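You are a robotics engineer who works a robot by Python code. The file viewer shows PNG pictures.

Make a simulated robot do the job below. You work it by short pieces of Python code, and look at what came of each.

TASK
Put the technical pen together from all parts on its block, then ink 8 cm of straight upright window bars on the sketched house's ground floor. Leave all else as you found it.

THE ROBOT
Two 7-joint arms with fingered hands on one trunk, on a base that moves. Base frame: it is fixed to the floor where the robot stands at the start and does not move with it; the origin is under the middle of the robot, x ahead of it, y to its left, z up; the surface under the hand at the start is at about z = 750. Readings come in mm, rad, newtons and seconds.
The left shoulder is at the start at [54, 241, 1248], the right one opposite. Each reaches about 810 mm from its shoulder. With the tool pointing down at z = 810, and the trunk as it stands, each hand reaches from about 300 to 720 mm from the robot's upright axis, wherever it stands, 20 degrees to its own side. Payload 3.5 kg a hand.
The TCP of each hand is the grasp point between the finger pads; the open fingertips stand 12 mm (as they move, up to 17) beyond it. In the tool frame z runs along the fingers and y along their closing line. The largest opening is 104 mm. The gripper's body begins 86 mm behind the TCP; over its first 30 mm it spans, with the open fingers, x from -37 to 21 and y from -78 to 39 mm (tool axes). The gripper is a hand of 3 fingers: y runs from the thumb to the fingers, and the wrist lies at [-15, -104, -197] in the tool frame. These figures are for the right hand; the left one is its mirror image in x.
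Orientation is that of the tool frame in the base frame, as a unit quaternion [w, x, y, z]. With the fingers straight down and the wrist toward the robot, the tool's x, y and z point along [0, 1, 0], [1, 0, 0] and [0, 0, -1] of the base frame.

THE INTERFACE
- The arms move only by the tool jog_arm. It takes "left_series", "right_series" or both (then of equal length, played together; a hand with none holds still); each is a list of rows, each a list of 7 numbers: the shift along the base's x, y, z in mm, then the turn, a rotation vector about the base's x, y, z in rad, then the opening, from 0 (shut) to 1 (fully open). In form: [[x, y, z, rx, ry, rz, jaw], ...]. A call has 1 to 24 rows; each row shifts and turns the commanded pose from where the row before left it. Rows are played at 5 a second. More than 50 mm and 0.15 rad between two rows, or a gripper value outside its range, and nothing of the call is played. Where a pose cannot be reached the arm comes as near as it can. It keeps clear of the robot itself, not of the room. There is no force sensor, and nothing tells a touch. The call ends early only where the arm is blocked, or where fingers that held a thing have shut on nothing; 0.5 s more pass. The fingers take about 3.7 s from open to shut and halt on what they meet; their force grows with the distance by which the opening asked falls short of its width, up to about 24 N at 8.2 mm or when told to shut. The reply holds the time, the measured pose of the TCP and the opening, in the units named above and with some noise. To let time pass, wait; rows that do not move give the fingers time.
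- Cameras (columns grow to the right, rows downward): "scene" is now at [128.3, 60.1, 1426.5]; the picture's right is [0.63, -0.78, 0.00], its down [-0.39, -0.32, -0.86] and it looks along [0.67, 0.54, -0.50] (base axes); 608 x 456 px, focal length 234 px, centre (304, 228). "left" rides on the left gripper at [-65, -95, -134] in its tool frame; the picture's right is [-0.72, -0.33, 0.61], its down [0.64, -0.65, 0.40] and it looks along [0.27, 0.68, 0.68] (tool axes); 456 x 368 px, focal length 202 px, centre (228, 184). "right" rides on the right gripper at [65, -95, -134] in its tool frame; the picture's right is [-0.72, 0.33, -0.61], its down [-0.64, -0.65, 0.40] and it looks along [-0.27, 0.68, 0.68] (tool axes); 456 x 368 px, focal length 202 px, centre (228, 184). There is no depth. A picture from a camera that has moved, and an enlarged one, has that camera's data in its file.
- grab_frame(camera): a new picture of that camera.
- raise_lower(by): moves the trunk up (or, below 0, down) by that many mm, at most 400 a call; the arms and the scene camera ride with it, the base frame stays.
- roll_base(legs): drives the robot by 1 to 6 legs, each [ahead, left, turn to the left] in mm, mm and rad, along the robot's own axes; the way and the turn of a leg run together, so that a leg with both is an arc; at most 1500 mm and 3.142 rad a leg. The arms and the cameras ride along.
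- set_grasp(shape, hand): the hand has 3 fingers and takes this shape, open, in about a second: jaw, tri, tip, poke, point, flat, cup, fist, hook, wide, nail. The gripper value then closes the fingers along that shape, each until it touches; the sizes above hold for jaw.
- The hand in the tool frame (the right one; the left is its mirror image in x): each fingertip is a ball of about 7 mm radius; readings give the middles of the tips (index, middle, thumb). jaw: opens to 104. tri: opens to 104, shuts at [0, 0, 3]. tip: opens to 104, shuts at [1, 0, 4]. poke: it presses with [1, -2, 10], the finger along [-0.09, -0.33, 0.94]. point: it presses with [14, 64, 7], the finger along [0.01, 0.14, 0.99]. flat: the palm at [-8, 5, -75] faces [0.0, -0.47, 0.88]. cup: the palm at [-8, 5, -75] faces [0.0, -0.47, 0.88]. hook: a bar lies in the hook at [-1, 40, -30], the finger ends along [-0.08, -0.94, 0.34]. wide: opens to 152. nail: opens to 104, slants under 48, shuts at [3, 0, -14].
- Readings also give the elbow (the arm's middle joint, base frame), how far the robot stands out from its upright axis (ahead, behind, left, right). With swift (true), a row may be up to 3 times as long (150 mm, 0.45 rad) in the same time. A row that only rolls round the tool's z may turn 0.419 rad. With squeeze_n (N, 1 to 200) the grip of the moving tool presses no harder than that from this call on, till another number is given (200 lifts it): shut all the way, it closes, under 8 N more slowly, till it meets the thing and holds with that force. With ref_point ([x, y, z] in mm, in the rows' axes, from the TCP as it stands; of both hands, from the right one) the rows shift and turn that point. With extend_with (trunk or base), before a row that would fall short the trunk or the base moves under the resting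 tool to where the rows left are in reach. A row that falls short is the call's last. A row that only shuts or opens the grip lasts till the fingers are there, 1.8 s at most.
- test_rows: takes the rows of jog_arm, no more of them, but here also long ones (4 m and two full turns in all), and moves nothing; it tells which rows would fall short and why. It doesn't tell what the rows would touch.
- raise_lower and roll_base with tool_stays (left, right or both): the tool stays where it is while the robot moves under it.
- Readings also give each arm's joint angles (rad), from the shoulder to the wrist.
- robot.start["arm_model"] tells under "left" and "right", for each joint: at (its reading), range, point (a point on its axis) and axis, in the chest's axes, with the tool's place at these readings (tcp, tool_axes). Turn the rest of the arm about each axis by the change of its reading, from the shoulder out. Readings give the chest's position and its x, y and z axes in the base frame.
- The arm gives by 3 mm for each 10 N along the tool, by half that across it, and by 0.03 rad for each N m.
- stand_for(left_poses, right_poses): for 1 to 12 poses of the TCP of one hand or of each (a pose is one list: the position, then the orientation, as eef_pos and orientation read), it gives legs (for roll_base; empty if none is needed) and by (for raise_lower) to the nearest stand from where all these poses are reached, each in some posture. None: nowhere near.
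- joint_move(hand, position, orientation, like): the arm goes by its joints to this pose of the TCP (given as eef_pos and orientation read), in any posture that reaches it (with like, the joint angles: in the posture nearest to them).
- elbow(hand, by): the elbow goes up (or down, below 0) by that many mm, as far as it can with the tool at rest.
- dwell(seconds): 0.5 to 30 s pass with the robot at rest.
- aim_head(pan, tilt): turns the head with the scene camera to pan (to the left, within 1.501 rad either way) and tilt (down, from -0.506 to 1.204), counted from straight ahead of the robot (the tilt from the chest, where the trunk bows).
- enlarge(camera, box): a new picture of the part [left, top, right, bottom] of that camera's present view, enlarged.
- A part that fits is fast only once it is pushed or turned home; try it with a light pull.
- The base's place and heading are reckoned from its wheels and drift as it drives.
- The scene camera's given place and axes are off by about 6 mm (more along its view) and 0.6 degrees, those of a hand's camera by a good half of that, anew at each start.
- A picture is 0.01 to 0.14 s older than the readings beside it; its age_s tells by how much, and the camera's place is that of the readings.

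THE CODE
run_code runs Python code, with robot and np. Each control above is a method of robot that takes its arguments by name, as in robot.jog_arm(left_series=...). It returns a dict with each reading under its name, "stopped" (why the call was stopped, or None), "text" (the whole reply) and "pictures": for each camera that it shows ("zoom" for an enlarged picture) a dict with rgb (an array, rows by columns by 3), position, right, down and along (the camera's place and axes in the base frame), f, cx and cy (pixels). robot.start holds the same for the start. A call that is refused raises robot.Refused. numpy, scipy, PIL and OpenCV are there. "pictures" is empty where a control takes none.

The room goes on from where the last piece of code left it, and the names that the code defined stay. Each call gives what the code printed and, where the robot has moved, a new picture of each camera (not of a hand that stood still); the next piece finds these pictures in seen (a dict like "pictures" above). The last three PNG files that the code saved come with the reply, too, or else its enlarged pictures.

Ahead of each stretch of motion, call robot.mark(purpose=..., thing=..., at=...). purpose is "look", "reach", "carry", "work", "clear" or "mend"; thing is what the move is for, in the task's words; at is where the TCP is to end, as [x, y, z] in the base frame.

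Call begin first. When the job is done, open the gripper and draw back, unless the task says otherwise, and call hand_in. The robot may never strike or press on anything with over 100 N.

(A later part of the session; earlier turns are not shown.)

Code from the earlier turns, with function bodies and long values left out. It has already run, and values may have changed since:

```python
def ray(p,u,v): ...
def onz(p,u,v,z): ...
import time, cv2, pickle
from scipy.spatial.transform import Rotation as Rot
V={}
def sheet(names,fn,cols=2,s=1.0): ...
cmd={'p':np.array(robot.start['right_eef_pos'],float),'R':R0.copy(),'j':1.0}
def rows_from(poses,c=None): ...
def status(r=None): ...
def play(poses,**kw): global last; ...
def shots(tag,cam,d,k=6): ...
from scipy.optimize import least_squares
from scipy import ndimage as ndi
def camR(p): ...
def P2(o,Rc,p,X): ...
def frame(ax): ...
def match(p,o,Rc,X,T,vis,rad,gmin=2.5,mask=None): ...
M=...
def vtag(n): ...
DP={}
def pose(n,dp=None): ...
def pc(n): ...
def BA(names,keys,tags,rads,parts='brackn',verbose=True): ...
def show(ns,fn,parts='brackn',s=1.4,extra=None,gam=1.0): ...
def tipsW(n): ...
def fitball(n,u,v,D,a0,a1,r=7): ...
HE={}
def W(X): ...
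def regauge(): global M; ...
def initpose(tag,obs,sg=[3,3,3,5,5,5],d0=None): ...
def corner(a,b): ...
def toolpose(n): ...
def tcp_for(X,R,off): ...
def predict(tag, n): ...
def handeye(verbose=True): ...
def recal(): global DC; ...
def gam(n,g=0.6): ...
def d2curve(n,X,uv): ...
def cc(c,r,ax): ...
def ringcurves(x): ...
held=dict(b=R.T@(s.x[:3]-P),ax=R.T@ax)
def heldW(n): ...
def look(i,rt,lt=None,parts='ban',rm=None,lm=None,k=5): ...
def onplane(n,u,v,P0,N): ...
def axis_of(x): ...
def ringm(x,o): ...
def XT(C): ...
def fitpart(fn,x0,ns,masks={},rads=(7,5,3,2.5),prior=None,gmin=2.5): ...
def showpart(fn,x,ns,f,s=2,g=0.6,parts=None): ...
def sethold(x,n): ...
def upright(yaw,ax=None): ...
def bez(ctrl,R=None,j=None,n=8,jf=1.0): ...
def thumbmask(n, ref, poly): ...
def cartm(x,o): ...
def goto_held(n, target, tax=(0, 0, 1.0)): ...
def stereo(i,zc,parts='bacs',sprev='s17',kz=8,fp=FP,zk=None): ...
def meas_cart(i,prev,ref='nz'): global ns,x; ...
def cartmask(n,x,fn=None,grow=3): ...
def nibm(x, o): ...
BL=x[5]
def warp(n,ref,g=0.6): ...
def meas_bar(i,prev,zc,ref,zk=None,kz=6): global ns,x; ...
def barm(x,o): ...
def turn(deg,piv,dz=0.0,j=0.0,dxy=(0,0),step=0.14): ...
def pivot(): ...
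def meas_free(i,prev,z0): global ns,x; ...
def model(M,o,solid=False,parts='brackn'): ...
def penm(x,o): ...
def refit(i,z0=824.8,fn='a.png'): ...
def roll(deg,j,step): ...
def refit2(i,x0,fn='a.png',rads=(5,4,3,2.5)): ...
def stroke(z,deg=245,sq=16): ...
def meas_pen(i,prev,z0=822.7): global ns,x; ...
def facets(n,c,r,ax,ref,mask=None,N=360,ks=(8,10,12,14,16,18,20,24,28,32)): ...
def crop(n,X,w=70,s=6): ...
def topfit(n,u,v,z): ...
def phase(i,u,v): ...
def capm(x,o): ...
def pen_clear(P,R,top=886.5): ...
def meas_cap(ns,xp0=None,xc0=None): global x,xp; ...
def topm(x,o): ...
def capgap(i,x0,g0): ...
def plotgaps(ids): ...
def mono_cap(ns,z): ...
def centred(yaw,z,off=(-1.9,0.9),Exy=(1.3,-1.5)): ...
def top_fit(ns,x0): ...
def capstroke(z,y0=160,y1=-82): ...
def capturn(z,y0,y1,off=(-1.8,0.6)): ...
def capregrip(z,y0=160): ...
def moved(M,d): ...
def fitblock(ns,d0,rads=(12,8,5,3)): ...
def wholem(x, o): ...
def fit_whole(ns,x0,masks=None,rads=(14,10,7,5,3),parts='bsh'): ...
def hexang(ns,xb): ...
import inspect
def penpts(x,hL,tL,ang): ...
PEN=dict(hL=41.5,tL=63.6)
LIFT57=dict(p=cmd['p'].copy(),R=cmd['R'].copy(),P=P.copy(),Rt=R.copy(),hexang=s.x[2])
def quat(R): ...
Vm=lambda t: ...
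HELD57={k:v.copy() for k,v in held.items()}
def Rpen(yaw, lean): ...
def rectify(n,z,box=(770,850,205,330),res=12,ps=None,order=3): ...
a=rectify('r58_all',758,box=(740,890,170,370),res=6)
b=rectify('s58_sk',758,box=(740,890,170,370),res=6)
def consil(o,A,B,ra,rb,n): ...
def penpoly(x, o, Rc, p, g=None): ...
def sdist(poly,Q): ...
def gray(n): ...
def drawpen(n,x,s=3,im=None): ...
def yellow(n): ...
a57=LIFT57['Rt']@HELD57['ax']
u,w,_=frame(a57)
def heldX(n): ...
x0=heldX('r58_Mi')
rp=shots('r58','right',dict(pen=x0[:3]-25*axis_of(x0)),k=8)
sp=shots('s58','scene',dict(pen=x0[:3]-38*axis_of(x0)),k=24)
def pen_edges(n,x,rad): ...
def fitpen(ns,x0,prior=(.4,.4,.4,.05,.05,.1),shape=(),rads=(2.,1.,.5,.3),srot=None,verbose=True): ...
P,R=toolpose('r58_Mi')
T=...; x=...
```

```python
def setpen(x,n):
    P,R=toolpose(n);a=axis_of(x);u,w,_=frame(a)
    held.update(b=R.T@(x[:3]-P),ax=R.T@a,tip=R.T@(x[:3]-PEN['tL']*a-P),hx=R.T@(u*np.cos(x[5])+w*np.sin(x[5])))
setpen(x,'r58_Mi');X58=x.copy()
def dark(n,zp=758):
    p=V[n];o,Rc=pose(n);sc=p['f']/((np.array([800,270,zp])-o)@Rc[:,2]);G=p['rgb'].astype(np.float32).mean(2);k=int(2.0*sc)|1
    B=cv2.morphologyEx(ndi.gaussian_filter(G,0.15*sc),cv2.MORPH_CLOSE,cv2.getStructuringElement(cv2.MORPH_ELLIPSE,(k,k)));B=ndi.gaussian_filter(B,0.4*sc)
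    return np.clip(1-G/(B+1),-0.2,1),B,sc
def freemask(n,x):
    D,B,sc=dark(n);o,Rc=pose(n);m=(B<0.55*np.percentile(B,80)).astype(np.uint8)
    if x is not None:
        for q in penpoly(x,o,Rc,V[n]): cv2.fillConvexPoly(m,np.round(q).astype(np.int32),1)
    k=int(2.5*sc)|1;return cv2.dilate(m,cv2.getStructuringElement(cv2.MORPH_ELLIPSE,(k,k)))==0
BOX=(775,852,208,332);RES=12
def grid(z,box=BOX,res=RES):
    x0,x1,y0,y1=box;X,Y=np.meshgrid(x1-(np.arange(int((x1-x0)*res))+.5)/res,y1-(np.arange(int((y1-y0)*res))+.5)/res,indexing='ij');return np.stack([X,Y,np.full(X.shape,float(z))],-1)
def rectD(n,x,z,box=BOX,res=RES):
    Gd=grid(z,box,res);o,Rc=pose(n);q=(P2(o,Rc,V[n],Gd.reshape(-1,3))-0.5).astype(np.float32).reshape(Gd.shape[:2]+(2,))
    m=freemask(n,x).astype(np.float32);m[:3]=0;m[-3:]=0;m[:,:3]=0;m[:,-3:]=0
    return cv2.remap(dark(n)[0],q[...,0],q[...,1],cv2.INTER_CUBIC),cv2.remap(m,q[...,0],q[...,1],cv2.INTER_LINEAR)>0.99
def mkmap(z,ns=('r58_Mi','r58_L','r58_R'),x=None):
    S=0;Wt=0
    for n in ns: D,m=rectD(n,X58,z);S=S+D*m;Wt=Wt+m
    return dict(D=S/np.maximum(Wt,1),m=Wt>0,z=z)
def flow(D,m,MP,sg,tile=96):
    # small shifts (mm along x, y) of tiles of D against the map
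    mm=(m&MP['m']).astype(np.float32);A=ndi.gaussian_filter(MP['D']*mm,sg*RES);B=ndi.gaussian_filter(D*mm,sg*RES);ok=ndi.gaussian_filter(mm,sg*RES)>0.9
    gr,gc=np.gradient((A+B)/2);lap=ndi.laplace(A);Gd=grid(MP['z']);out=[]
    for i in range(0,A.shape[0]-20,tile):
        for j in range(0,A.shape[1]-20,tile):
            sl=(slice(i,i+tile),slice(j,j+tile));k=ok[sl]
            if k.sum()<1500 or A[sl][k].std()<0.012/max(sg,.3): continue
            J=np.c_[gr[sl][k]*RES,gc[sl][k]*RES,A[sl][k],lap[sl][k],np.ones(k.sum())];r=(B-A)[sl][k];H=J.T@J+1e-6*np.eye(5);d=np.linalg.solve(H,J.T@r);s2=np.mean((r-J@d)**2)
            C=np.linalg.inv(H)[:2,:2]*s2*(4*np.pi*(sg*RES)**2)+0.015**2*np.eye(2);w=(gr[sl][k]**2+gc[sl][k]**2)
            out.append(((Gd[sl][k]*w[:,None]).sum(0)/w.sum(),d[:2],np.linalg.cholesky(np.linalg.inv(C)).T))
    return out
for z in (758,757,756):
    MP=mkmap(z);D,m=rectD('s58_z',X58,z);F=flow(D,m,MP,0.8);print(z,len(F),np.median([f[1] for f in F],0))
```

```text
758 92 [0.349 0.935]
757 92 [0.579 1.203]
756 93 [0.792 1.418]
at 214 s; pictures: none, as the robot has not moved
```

```python
ZP=760.5;MP=mkmap(ZP)
def m2w(col,row): # from the first rectified picture (z=758) to the page
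    o,_=pose('r58_Mi');X=np.array([850-row/12,330-col/12,758.]);return o+(X-o)*(ZP-o[2])/(758-o[2])
BARS={k:(m2w(*a),m2w(*b)) for k,(a,b) in dict(W=((134,628),(131,516)),A=((233,656),(231,526)),B=((311,663),(309,526)),C1=((400,670),(397,536)),C2=((433,673),(431,541)),H=((516,676),(516,542)),E1=((1071,712),(1073,556)),E2=((1100,712),(1101,556)),E=((1086,714),(1087,552)),G=((1303,728),(1304,596))).items()}
def showmap(n,box=(780,815,212,326),res=16,pts=(),bars=()):
    im=rectify(n,ZP,box,res);f=lambda X:(int(round(((box[3]-X[1])*res-.5)*16)),int(round(((box[1]-X[0])*res-.5)*16)))
    for k in bars: cv2.line(im,f(BARS[k][0]),f(BARS[k][1]),(255,0,0),1,cv2.LINE_AA,4)
    for X in pts: cv2.circle(im,f(X),3*16,(0,200,0),1,cv2.LINE_AA,4)
    return im
for k,(a,b) in BARS.items(): print(k,a.round(1),b.round(1),np.linalg.norm(a-b).round(1))
sheet([showmap('r58_Mi',bars=BARS)],'a.png',cols=1)
Rw2=Rpen(0,10);print(Rw2)
P,R=toolpose('r58_Mi');dR=R@cmd['R'].T;Rc_=dR.T@Rw2
tgt=BARS['A'][0]+[-1,0,7]-Rw2@held['tip']-(P-cmd['p']);print(tgt)
ps=bez([tgt+[-8,-6,40],tgt],R=Rc_,j=0.0,n=9)
print(robot.test_rows(right_series=rows_from(ps+[(tgt+[16,0,-9],Rc_,0.0)]))['text'])
```

```text
W [796.6 318.8 760.5] [805.8 319.1 760.5] 9.3
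A [794.2 310.6 760.5] [805.  310.8 760.5] 10.7
B [793.7 304.2 760.5] [805.  304.3 760.5] 11.3
C1 [793.1 296.8 760.5] [804.2 297.1 760.5] 11.1
C2 [792.8 294.1 760.5] [803.8 294.3 760.5] 10.9
H [792.6 287.2 760.5] [803.7 287.2 760.5] 11.1
E1 [789.6 241.4 760.5] [802.5 241.2 760.5] 12.9
E2 [789.6 239.  760.5] [802.5 238.9 760.5] 12.9
E [789.5 240.1 760.5] [802.8 240.  760.5] 13.4
G [788.3 222.2 760.5] [799.2 222.1 760.5] 10.9
[[-0.     0.996 -0.086]
 [ 1.     0.    -0.004]
 [-0.004 -0.086 -0.996]]
[803.81  310.824 837.975]
every row is in reach
right fingertips at the last pose, as now bent (base frame): [[830.0, 317.0, 829.0], [826.0, 300.0, 829.0], [810.0, 311.0, 831.0]]
at 214 s; pictures: scene, a.png
```

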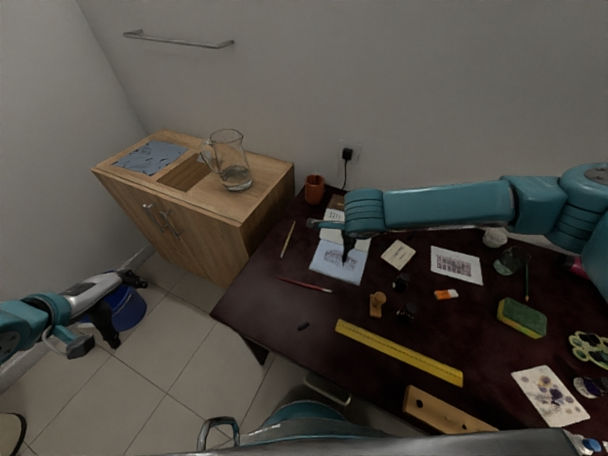

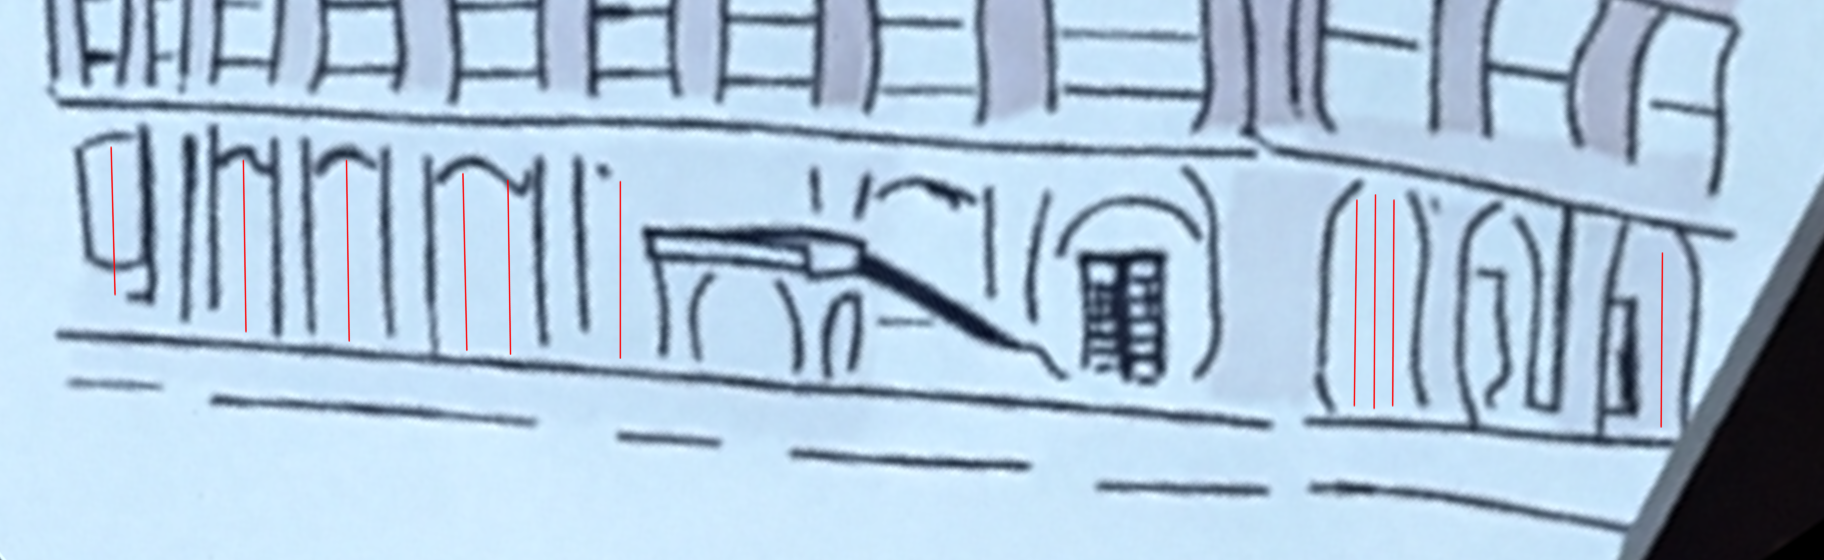

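```python
def register(ns,x,sg=(1.5,1.0,.6,.4,.3,.3),pr=(1.5,1.5,1.5,2,2,2),verbose=True):
    tag=vtag(ns[0]);d0=DP[tag].copy();pr=np.array(pr,float)
    for s_ in sg:
        F=[]
        for n in ns:
            D,m=rectD(n,x,ZP);o,Rc=pose(n)
            F+=[(n,X,P2(o,Rc,V[n],(X+np.r_[d,0])[None])[0],L) for X,d,L in flow(D,m&~INKM,MP,s_,tile=144 if s_>0.7 else 96)]
        def f(y):
            DP[tag]=y;pcs={n:pc(n) for n in ns}
            return np.concatenate([(y-d0)/pr]+[L@(onz(pcs[n],*q,ZP)-X)[:2] for n,X,q,L in F])
        s=least_squares(f,DP[tag].copy(),loss='soft_l1',f_scale=2);DP[tag]=s.x
    if verbose: print(tag,'corr',(s.x-d0).round(2),'tiles',len(F),'med',np.median(np.abs(s.fun)).round(2))
INKM=np.zeros(MP['D'].shape,bool);LOG=[];SP=['s58']
def obs(i,show=True,scene=True):
    rt,st='r%d'%i,'s%d'%i;tw=cmd['p']+HE['e']+cmd['R']@held['tip']
    ro=shots(rt,'right',dict(a=[812,min(tw[1]+8,300),ZP],b=[812,min(tw[1]+8,300)+(-25 if tw[1]>270 else 35),ZP]),k=4.5)
    ro+=shots(rt,'right',dict(pen=tw+cmd['R']@held['ax']*34),k=7)+shots(rt,'right',dict(tip=tw+[1,0,4]),k=14);predict(rt,ro[0])
    x=heldX(ro[0]);register(ro[:2],x);x=heldX(ro[0]);x,T1=fitpen(ro[2:],x,verbose=False);T=T1;ims=[]
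    if scene:
        so=shots(st,'scene',dict(z=[808,270,ZP]),k=12)+shots(st,'scene',dict(pen=tw+[2,0,14]),k=30);DP[st]=DP[SP[0]].copy();SP[0]=st
        register(so[:1],x,pr=(1,1,1,2,2,2));x,T=fitpen(ro[2:]+so[1:],x,prior=(1,1,1,.05,.05,.1),rads=(1.2,.7,.4,.3),verbose=False);ims=[drawpen(so[1],x,1.6)]
    P,R=toolpose(ro[0]);HE['e']=P-cmd['p'];setpen(x,ro[0])
    L=dict(i=i,cp=cmd['p'].copy(),cR=cmd['R'].copy(),P=P,R=R,x=x,T=T,T1=T1,tip=held['tip'].copy(),b=held['b'].copy());LOG.append(L)
    print('tip',T.round(2),'mono',T1.round(2),'gap %.2f'%(T[2]-ZP-PEN['nr']),'E',HE['e'].round(2),'in tool',held['tip'].round(2),held['b'].round(2),'lean',np.degrees(np.arctan(x[3:5])).round(1))
    if show: sheet([drawpen(ro[3],x,2)]+ims,'a.png')
    return L
robot.mark(purpose="carry",thing="technical pen",at=[float(v) for v in tgt+HE['e']])
play(ps,squeeze_n=14)
L=obs(59)
```

```text
t 216.5 stopped None pos [804.8 312.4 842.7] err [0.99  1.576 4.725] rot err [ 0.004 -0.005  0.004] w 5.2 tips [[6.1, 10.0, 2.7], [-10.8, 6.4, 3.7], [0.5, -9.2, 2.0]]
r59 corr [-0.86 -1.1   1.33  0.61 -1.89  2.36] tiles 128 med 0.52
s59 corr [ 5.3   5.49 -2.43 -6.54  3.73 -2.95] tiles 93 med 0.41
tip [792.55 311.37 769.45] mono [792.56 311.39 769.24] gap 8.51 E [-0.15  0.    5.96] in tool [ 0.66 -4.78 75.16] [ 0.16  0.46 13.35] lean [ 9.7 -0.4]
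at 217 s; pictures: scene, right, a.png
```

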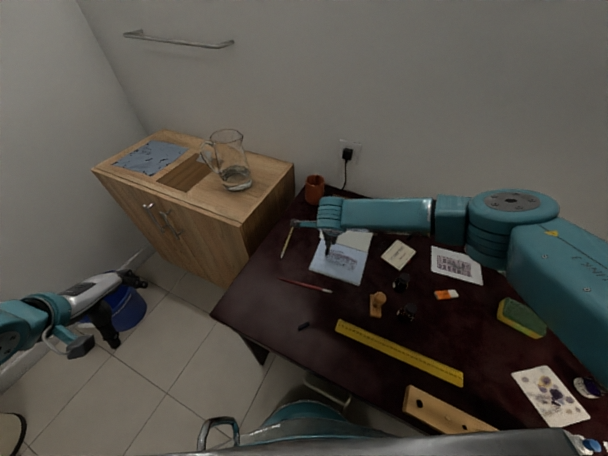

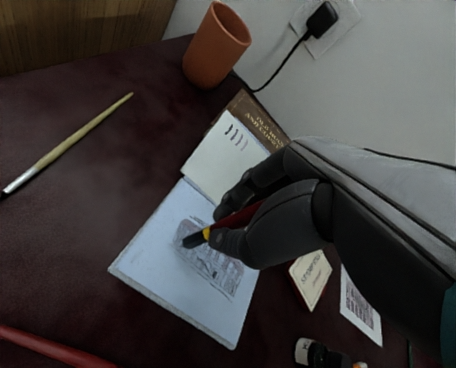

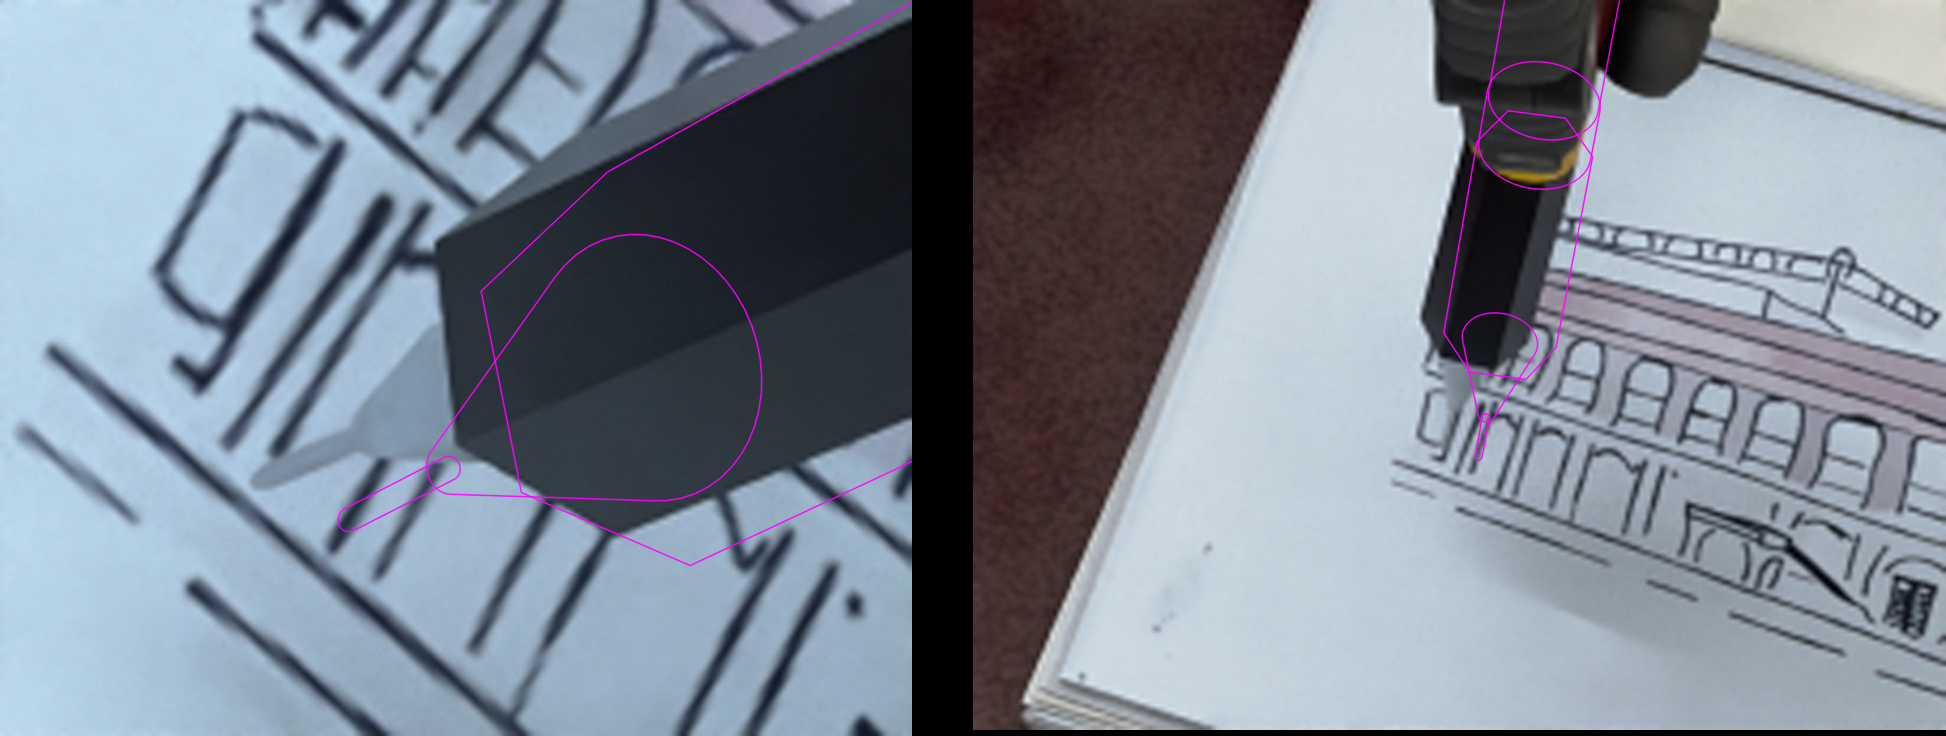

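```python
def initpen(n,u,v):
    # first guess from a picked tip pixel, pivot at the pinch
    x=heldX(n);a=axis_of(x);pv=x[:3]+10*a;o,d=ray(pc(n),u,v);Lr=PEN['tL']+10;B=d@(pv-o);t=B+np.sqrt(B*B-(pv-o)@(pv-o)+Lr*Lr);T=o+t*d;a=(pv-T)/Lr
    return np.r_[pv-10*a,a[:2]/a[2],x[5]]
setpen(X58,'r58_Mi')
x=initpen('r59_tip',260/2,481/2);x,T1=fitpen(['r59_pen','r59_tip'],x)
x,T=fitpen(['r59_pen','r59_tip','s59_pen'],x,prior=(1,1,1,.05,.05,.1),rads=(1.2,.7,.4,.3));setpen(x,'r59_a');print(held)
LOG[-1].update(x=x,T=T,T1=T1,tip=held['tip'].copy(),b=held['b'].copy())
g=shots('r59','right',dict(g=x[:3]+25*axis_of(x)),k=3)+shots('s59','scene',dict(g=x[:3]+15*axis_of(x)),k=12)
sheet([drawpen('r59_pen',x,2),drawpen('s59_pen',x,1.5),drawpen(g[0],x,2,cv2.resize(gam(g[0],.6),None,fx=2,fy=2)),drawpen(g[1],x,1.5,cv2.resize(gam(g[1],.6),None,fx=1.5,fy=1.5))],'a.png')
```

```text
pen [803.392 310.791 830.304   0.19   -0.072   0.644] tip [791.84  315.138 769.518] n 312 med 0.27
pen [802.483 311.621 832.4     0.185  -0.067   0.613] tip [791.224 315.698 771.541] n 393 med 0.3
{'b': array([ 0.811, -0.196, 11.589]), 'ax': array([-0.067,  0.098, -0.993]), 'tip': array([ 4.992, -6.261, 73.176]), 'hx': array([0.581, 0.813, 0.041])}
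at 217 s; pictures: a.png
```

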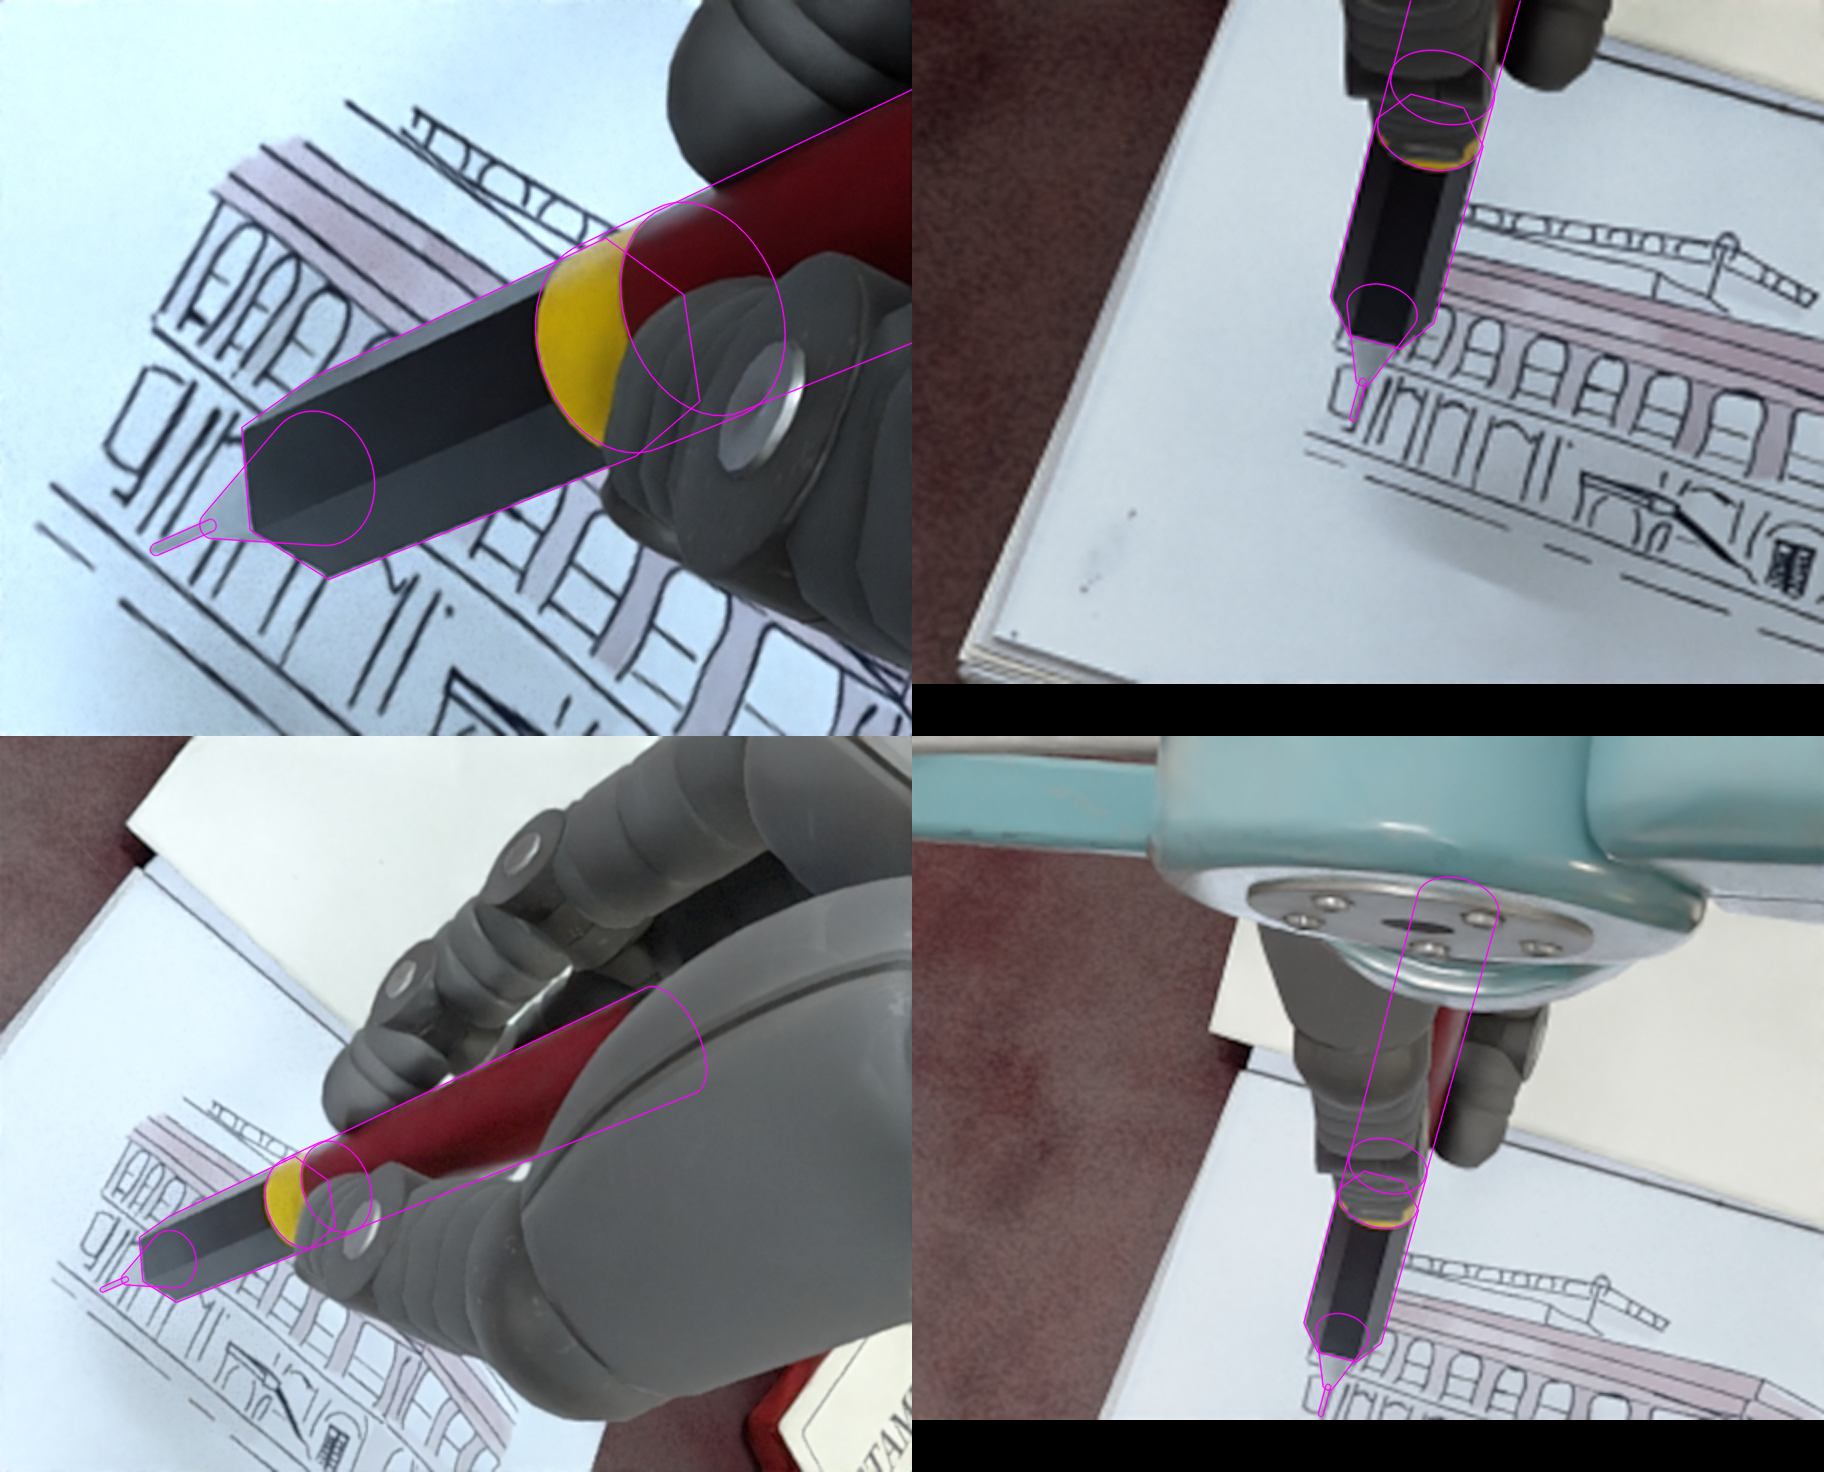

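```python
def localflow(n,x,C,r=22,sg=0.3):
    D,m=rectD(n,x,ZP);F=[f for f in flow(D,m&~INKM,MP,sg) if np.linalg.norm(f[0][:2]-C[:2])<r]
    H=sum(f[2].T@f[2] for f in F);return np.linalg.solve(H,sum(f[2].T@f[2]@f[1] for f in F)),len(F)
for n in ['r59_a','r59_b','r59_pen','r59_tip','s59_z','s59_pen','s59_g']:
    try: print(n,localflow(n,x,T),V[n]['f'],V[n]['cx'],V[n]['cy'],V[n]['rgb'].shape,V[n]['position'],V[n]['along'])
    except Exception as e: print(n,e)
last=robot.dwell(seconds=1.5);status()
L=obs(60)
```

```text
r59_a (array([-0.006,  0.011]), 9) 909.6 383.8 -53.0 (368, 456, 3) [720.  376.3 984.7] [ 0.623 -0.269 -0.735]
r59_b (array([ 0.002, -0.012]), 9) 909.6 316.0 -102.7 (368, 456, 3) [720.  376.3 984.7] [ 0.623 -0.269 -0.735]
r59_pen (array([0.019, 0.017]), 9) 1413.4 442.0 -173.8 (368, 456, 3) [720.  376.3 984.7] [ 0.623 -0.269 -0.735]
r59_tip (array([ 0.007, -0.023]), 9) 2851.5 864.9 -665.2 (368, 456, 3) [720.  376.3 984.7] [ 0.623 -0.269 -0.735]
s59_z (array([0.007, 0.007]), 11) 2804.2 -104.0 -156.0 (456, 608, 3) [ 372.3  234.  1397.6] [ 0.621  0.221 -0.752]
s59_pen (array([0.003, 0.001]), 11) 3738.9 -48.0 -212.0 (456, 608, 3) [ 372.3  234.  1397.6] [ 0.621  0.221 -0.752]
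s59_g (array([0.004, 0.004]), 5) 2804.2 16.0 84.0 (456, 608, 3) [ 372.3  234.  1397.6] [ 0.621  0.221 -0.752]
t 218.1 stopped None pos [804.8 312.4 842.5] err [0.99  1.576 4.525] rot err [ 0.007 -0.005  0.004] w 4.5 tips [[5.7, 10.8, 3.9], [-10.0, 6.8, 5.1], [0.5, -9.2, 2.0]]
r60 corr [-0.67 -0.81  0.45  0.41 -2.1   2.11] tiles 128 med 0.47
s60 corr [ 0.04  0.24 -0.03 -0.21 -0.01 -0.06] tiles 93 med 0.38
tip [790.98 315.51 768.83] mono [791.25 315.29 768.06] gap 7.89 E [-0.17  0.1   5.8 ] in tool [ 4.71 -6.3  75.74] [ 0.2   1.09 14.32] lean [11.7 -4.2]
at 218 s; pictures: scene, a.png
```

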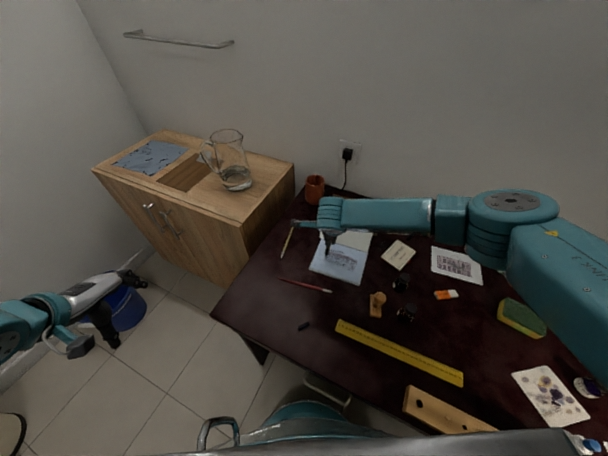

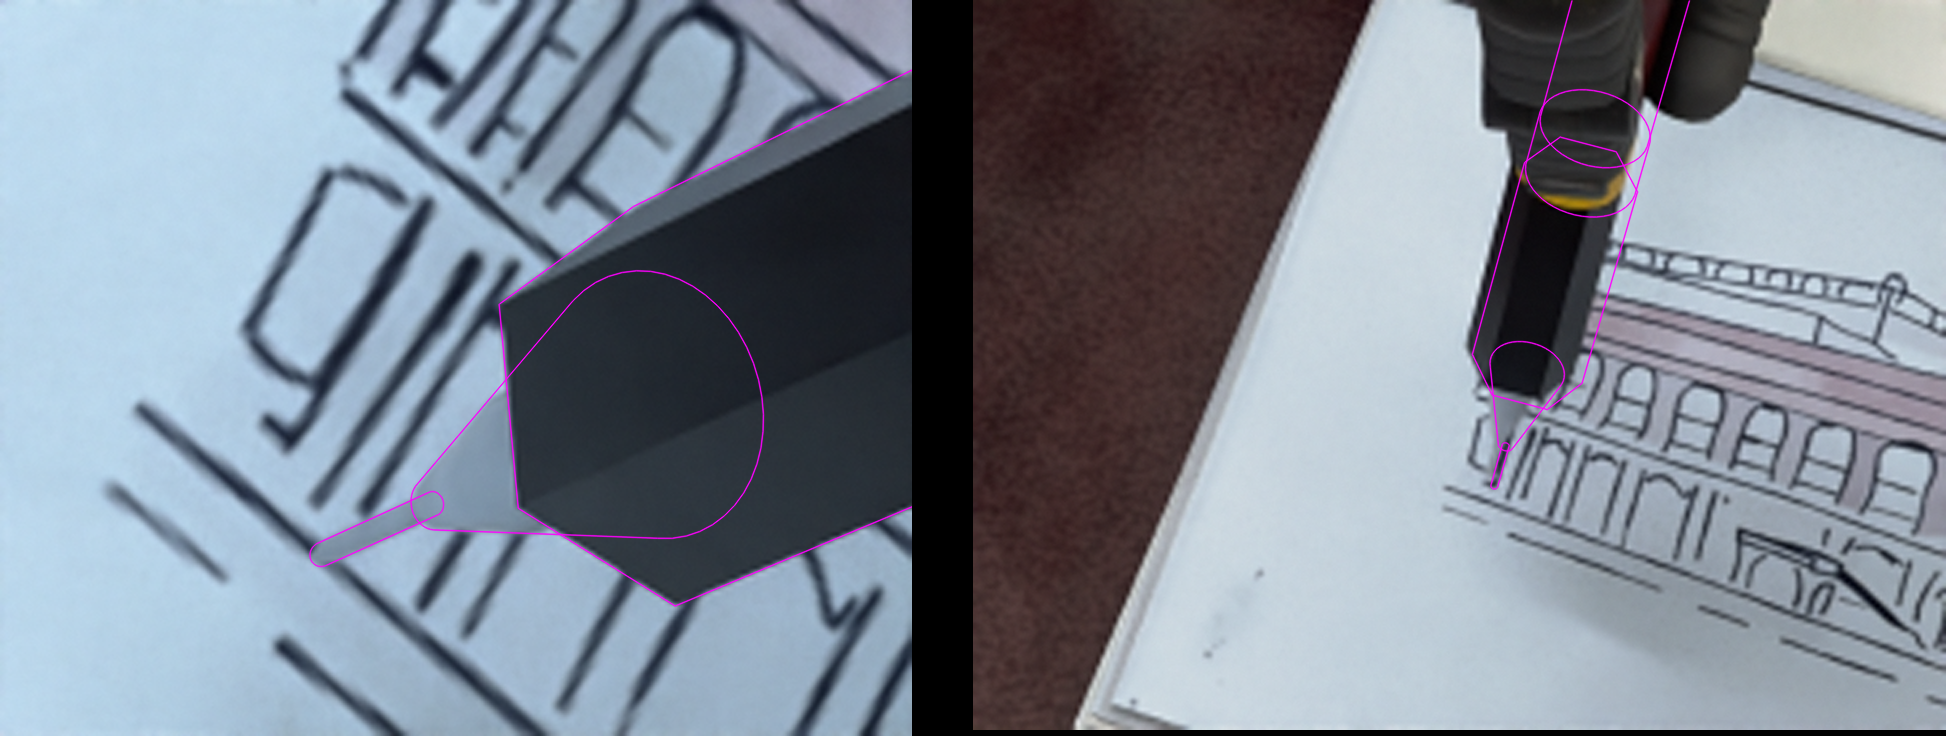

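```python
def stereofit(i,x,verbose=True):
    rn=['r%d_pen'%i,'r%d_tip'%i];sn='s%d_pen'%i;o,_=pose(rn[0]);best=None
    # slide the pen along the hand camera's line of sight till the scene outline fits
    G=ndi.gaussian_filter(gray(sn),1.0);so,sR=pose(sn);a=axis_of(x);c=x[:3]-35*a;d=(c-o)/np.linalg.norm(c-o);sc=[];ts=np.arange(-8,8.01,0.25)
    for t in ts:
        y=x.copy();y[:3]+=t*d;q=penpoly(y,so,sR,V[sn])[2];m=np.zeros(G.shape,np.uint8);cv2.fillConvexPoly(m,np.round((q-.5)*16).astype(np.int32),255,cv2.LINE_AA,4);sc.append((m*G).sum()/m.sum())
    y=x.copy();y[:3]+=ts[np.argmin(sc)]*d
    return fitpen(rn+[sn],y,prior=(1,1,1,.05,.05,.1),rads=(.8,.5,.4,.3),verbose=verbose)
def relog(i,x,T):
    setpen(x,'r%d_a'%i);L=[l for l in LOG if l['i']==i][0];L.update(x=x,T=T,tip=held['tip'].copy(),b=held['b'].copy())
    print(i,'tip',T.round(2),'gap %.2f'%(T[2]-ZP-PEN['nr']),'in tool',held['tip'].round(2),held['b'].round(2),'lean',np.degrees(np.arctan(x[3:5])).round(1))
for l in LOG: x,T=stereofit(l['i'],l['x']);relog(l['i'],x,T)
A=gam('r59_pen',.6);B=(255*(warp('r60_pen','r59_pen')/255.)**.6).astype(np.uint8);C=(255*(warp('r58_pen','r59_pen')/255.)**.6).astype(np.uint8)
mix=lambda A,B:np.stack([A.mean(2),B.mean(2),B.mean(2)],-1).astype(np.uint8)
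sheet([cv2.resize(mix(A,B),None,fx=2,fy=2),cv2.resize(mix(C,A),None,fx=2,fy=2),drawpen('s60_pen',x,1.5),drawpen('r60_pen',x,2)],'a.png')
```

```text
pen [802.458 311.647 832.471   0.185  -0.067   0.612] tip [791.202 315.717 771.611] n 390 med 0.3
59 tip [791.2  315.72 771.61] gap 10.68 in tool [ 5.01 -6.29 73.11] [ 0.84 -0.23 11.52] lean [10.5 -3.8]
pen [802.223 312.228 832.219   0.197  -0.066   0.582] tip [790.234 316.223 771.494] n 367 med 0.32
60 tip [790.23 316.22 771.49] gap 10.56 in tool [ 5.42 -7.27 73.14] [ 1.32 -0.44 11.63] lean [11.2 -3.8]
at 218 s; pictures: a.png
```

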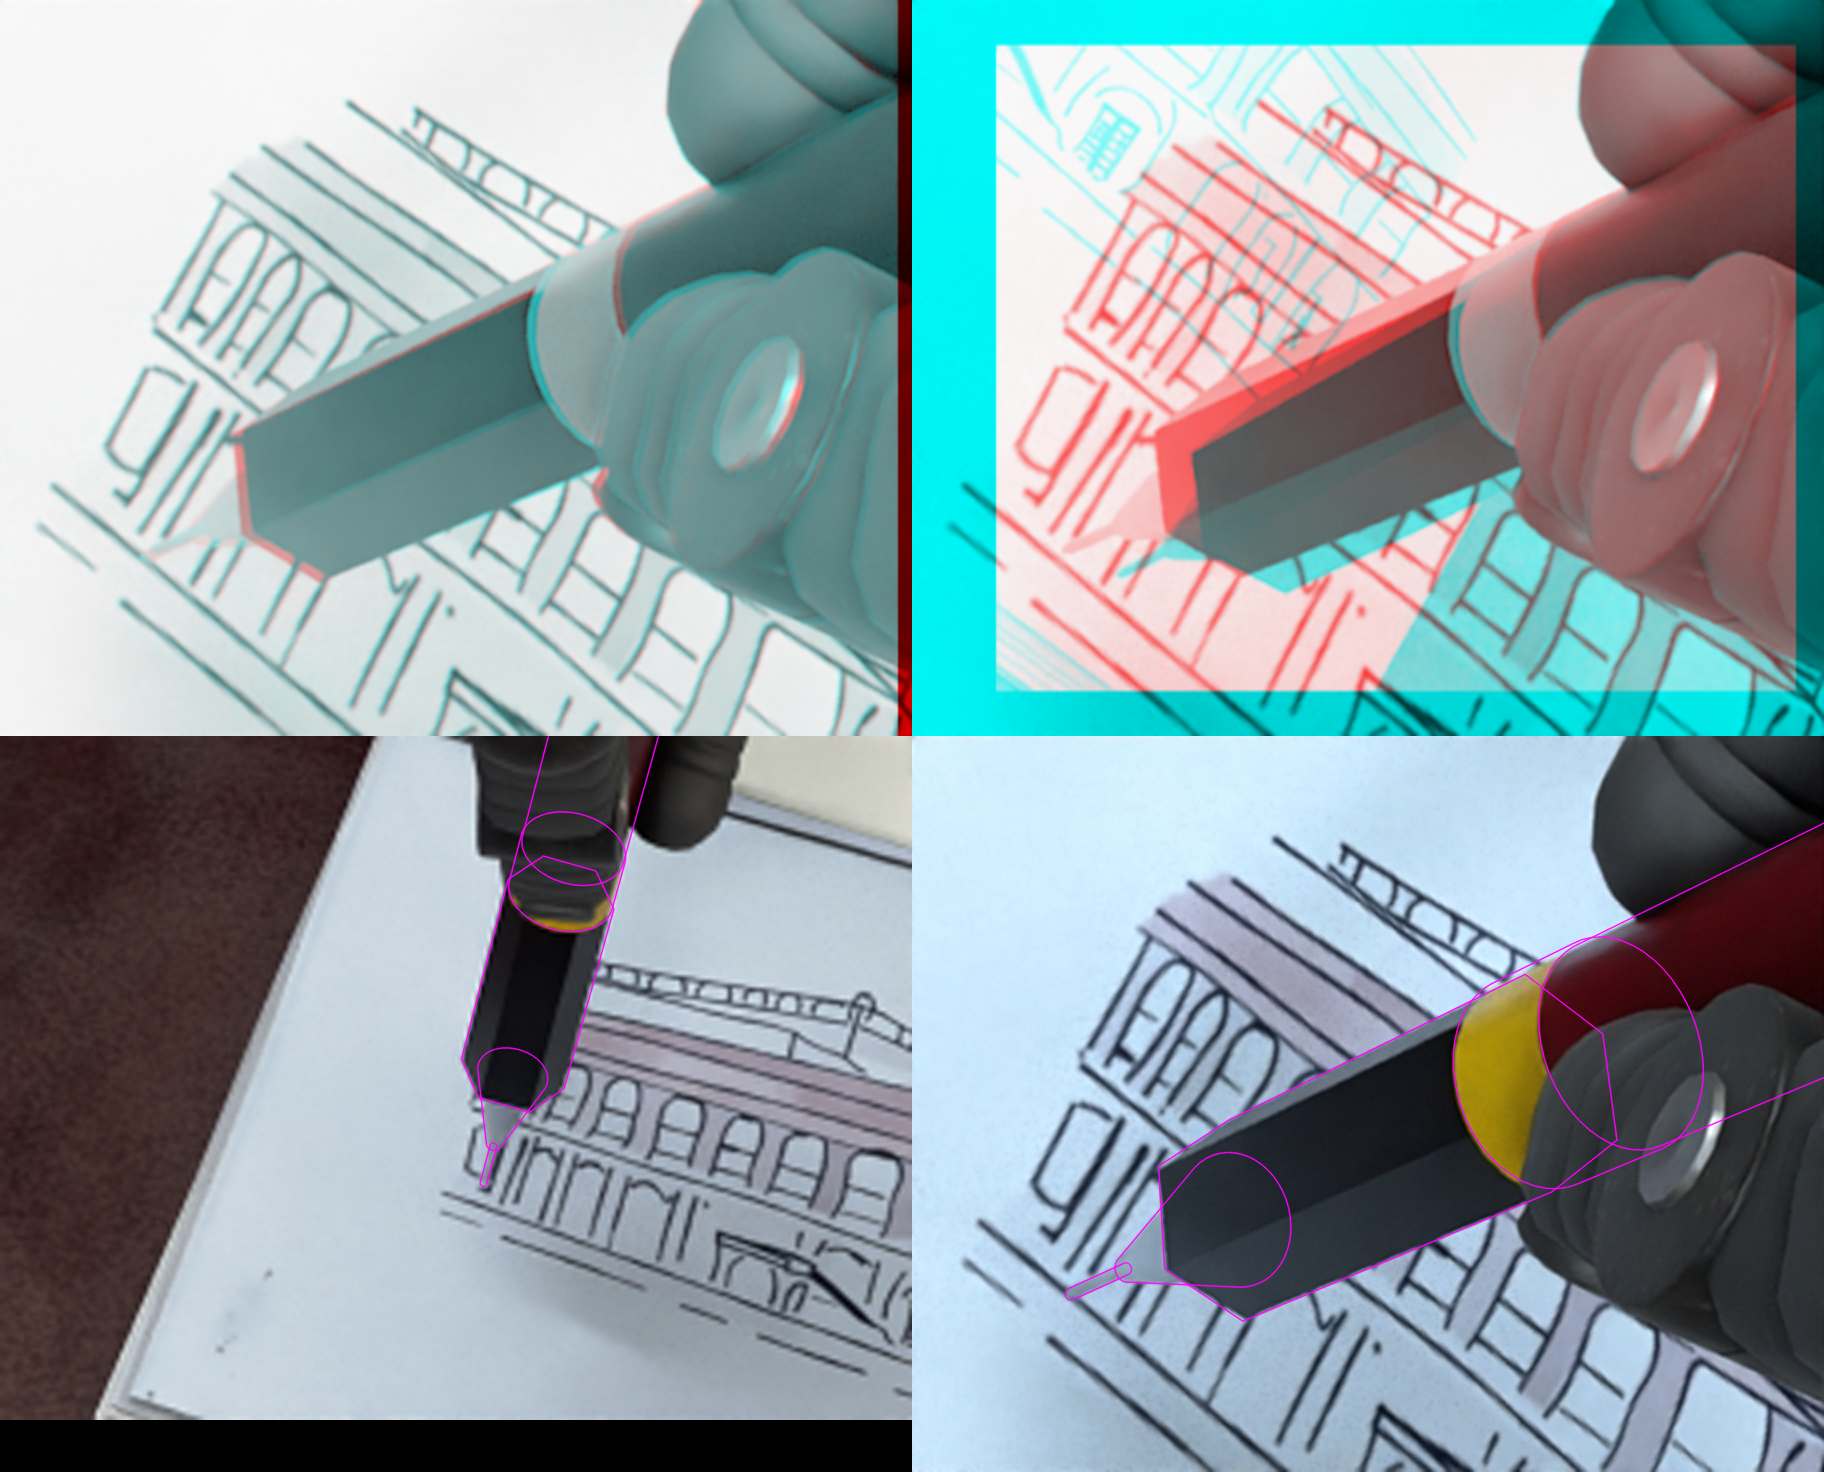

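```python
BPX=dict(W=((134,628),(131,516)),A=((233,656),(231,526)),B=((311,663),(309,526)),C1=((400,670),(397,536)),C2=((433,673),(431,541)),H=((516,676),(516,542)),E1=((1071,712),(1073,556)),E2=((1100,712),(1101,556)),E=((1086,714),(1087,552)),G=((1303,728),(1304,596)))
ZP=758.;MP=mkmap(ZP);BARS={k:(m2w(*a),m2w(*b)) for k,(a,b) in BPX.items()}
def process(i,x=None,tipuv=None,show=True):
    rt,st='r%d'%i,'s%d'%i;ro=[rt+'_'+k for k in('a','b','pen','tip')];predict(rt,ro[0])
    if RC[0] is not None: DP[rt]=DP[rt]+RC[0]
    d0=DP[rt].copy();register(ro[:2],heldX(ro[0]),verbose=False)
    x=heldX(ro[0]) if tipuv is None else initpen(ro[3],*tipuv)
    if tipuv is None:
        G=ndi.gaussian_filter(gray(ro[2]),1.5);o,Rc=pose(ro[2]);a=axis_of(x);pv=x[:3]+10*a;best=(1e9,x)
        for dx in np.arange(-.14,.141,.02):
            for dy in np.arange(-.14,.141,.02):
                y=x.copy();y[3:5]+=[dx,dy];y[:3]=pv-10*axis_of(y);m=np.zeros(G.shape,np.uint8);PP=penpoly(y,o,Rc,V[ro[2]]);cv2.fillConvexPoly(m,np.round(PP[2]).astype(np.int32),1);cv2.fillConvexPoly(m,np.round(PP[3]).astype(np.int32),0);v=np.maximum(G[m>0],70).mean()+3*np.hypot(dx,dy)
                if v<best[0]: best=(v,y)
        x=best[1]
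    x,T1=fitpen(ro[2:],x,rads=(3,2,1,.5,.3),verbose=False);DP[st]=DP[SP[0]].copy();SP[0]=st
    register([st+'_z'],x,pr=(1,1,1,2,2,2),verbose=False);x,T=stereofit(i,x,False)
    P,R=toolpose(ro[0]);rd=V[ro[0]]['rd'];setpen(x,ro[0])
    L=dict(i=i,cp=rd['cp'],cR=rd['cR'],P=P,R=R,x=x,T=T,T1=T1,tip=held['tip'].copy(),b=held['b'].copy());LOG.append(L);HE['e']=rd['p']-rd['cp']
    print(i,'tip',T.round(2),'mono',T1.round(2),'gap %.2f'%(T[2]-ZP-PEN['nr']),'E',(P-rd['cp']).round(2),'rot',(1e3*Rot.from_matrix(R@rd['cR'].T).as_rotvec()).round(1),'in tool',held['tip'].round(2),held['b'].round(2),'lean',np.degrees(np.arctan(x[3:5])).round(1),'hex %.1f'%np.degrees(np.arctan2(held['hx'][1],held['hx'][0])))
    if show: sheet([cv2.resize(V[ro[3]]['rgb'],None,fx=2,fy=2,interpolation=cv2.INTER_CUBIC),drawpen(st+'_pen',x,1.5),drawpen(ro[2],x,2)],'a.png')
    return L
def obs(i,show=True):
    rt,st='r%d'%i,'s%d'%i;tw=cmd['p']+HE['e']+cmd['R']@held['tip']
    shots(rt,'right',dict(a=[812,min(tw[1]+8,300),ZP],b=[812,min(tw[1]+8,300)+(-25 if tw[1]>270 else 35),ZP]),k=4.5)
    shots(rt,'right',dict(pen=tw+cmd['R']@held['ax']*34),k=7);shots(rt,'right',dict(tip=tw+[-2,1,0]),k=14)
    shots(st,'scene',dict(z=[808,270,ZP]),k=12);shots(st,'scene',dict(pen=tw+[2,0,20]),k=16)
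    return process(i,show=show)
RC=[None];SP=['s58'];LOG.clear();HE['e']=np.array([1,1.6,4.6]);setpen(X58,'r58_Mi')
process(59,show=False);process(60,show=False);print(DP['s58'],DP['s60'])
last=robot.dwell(seconds=2.0);status()
L=obs(61)
```

```text
59 tip [792.17 315.8  769.46] mono [792.49 315.52 768.41] gap 11.02 E [0.37 0.49 5.25] rot [ 7.4 -6.7  6.2] in tool [ 4.6  -5.72 74.52] [ 0.24  0.56 12.96] lean [10.7 -4. ] hex 53.0
60 tip [791.16 316.33 769.37] mono [791.63 315.9  767.77] gap 10.94 E [0.35 0.58 5.11] rot [ 7.5 -7.1  5.9] in tool [ 5.03 -6.74 74.54] [ 0.72  0.37 13.07] lean [11.4 -4. ] hex 54.9
[-1.137 -1.556  4.816  6.61   0.489  7.804] [ 1.942  3.673  5.13  -0.31   4.316  4.763]
t 220.1 stopped None pos [804.8 312.5 842.5] err [0.99  1.676 4.525] rot err [ 0.007 -0.005  0.004] w 4.5 tips [[5.7, 10.8, 3.9], [-10.0, 6.8, 5.1], [0.5, -9.2, 2.0]]
61 tip [791.14 316.34 769.35] mono [791.74 315.81 767.39] gap 10.92 E [0.33 0.59 5.09] rot [ 7.5 -7.   6. ] in tool [ 5.03 -6.73 74.54] [ 0.7   0.36 13.08] lean [11.4 -4. ] hex 54.9
at 220 s; pictures: scene, a.png
```

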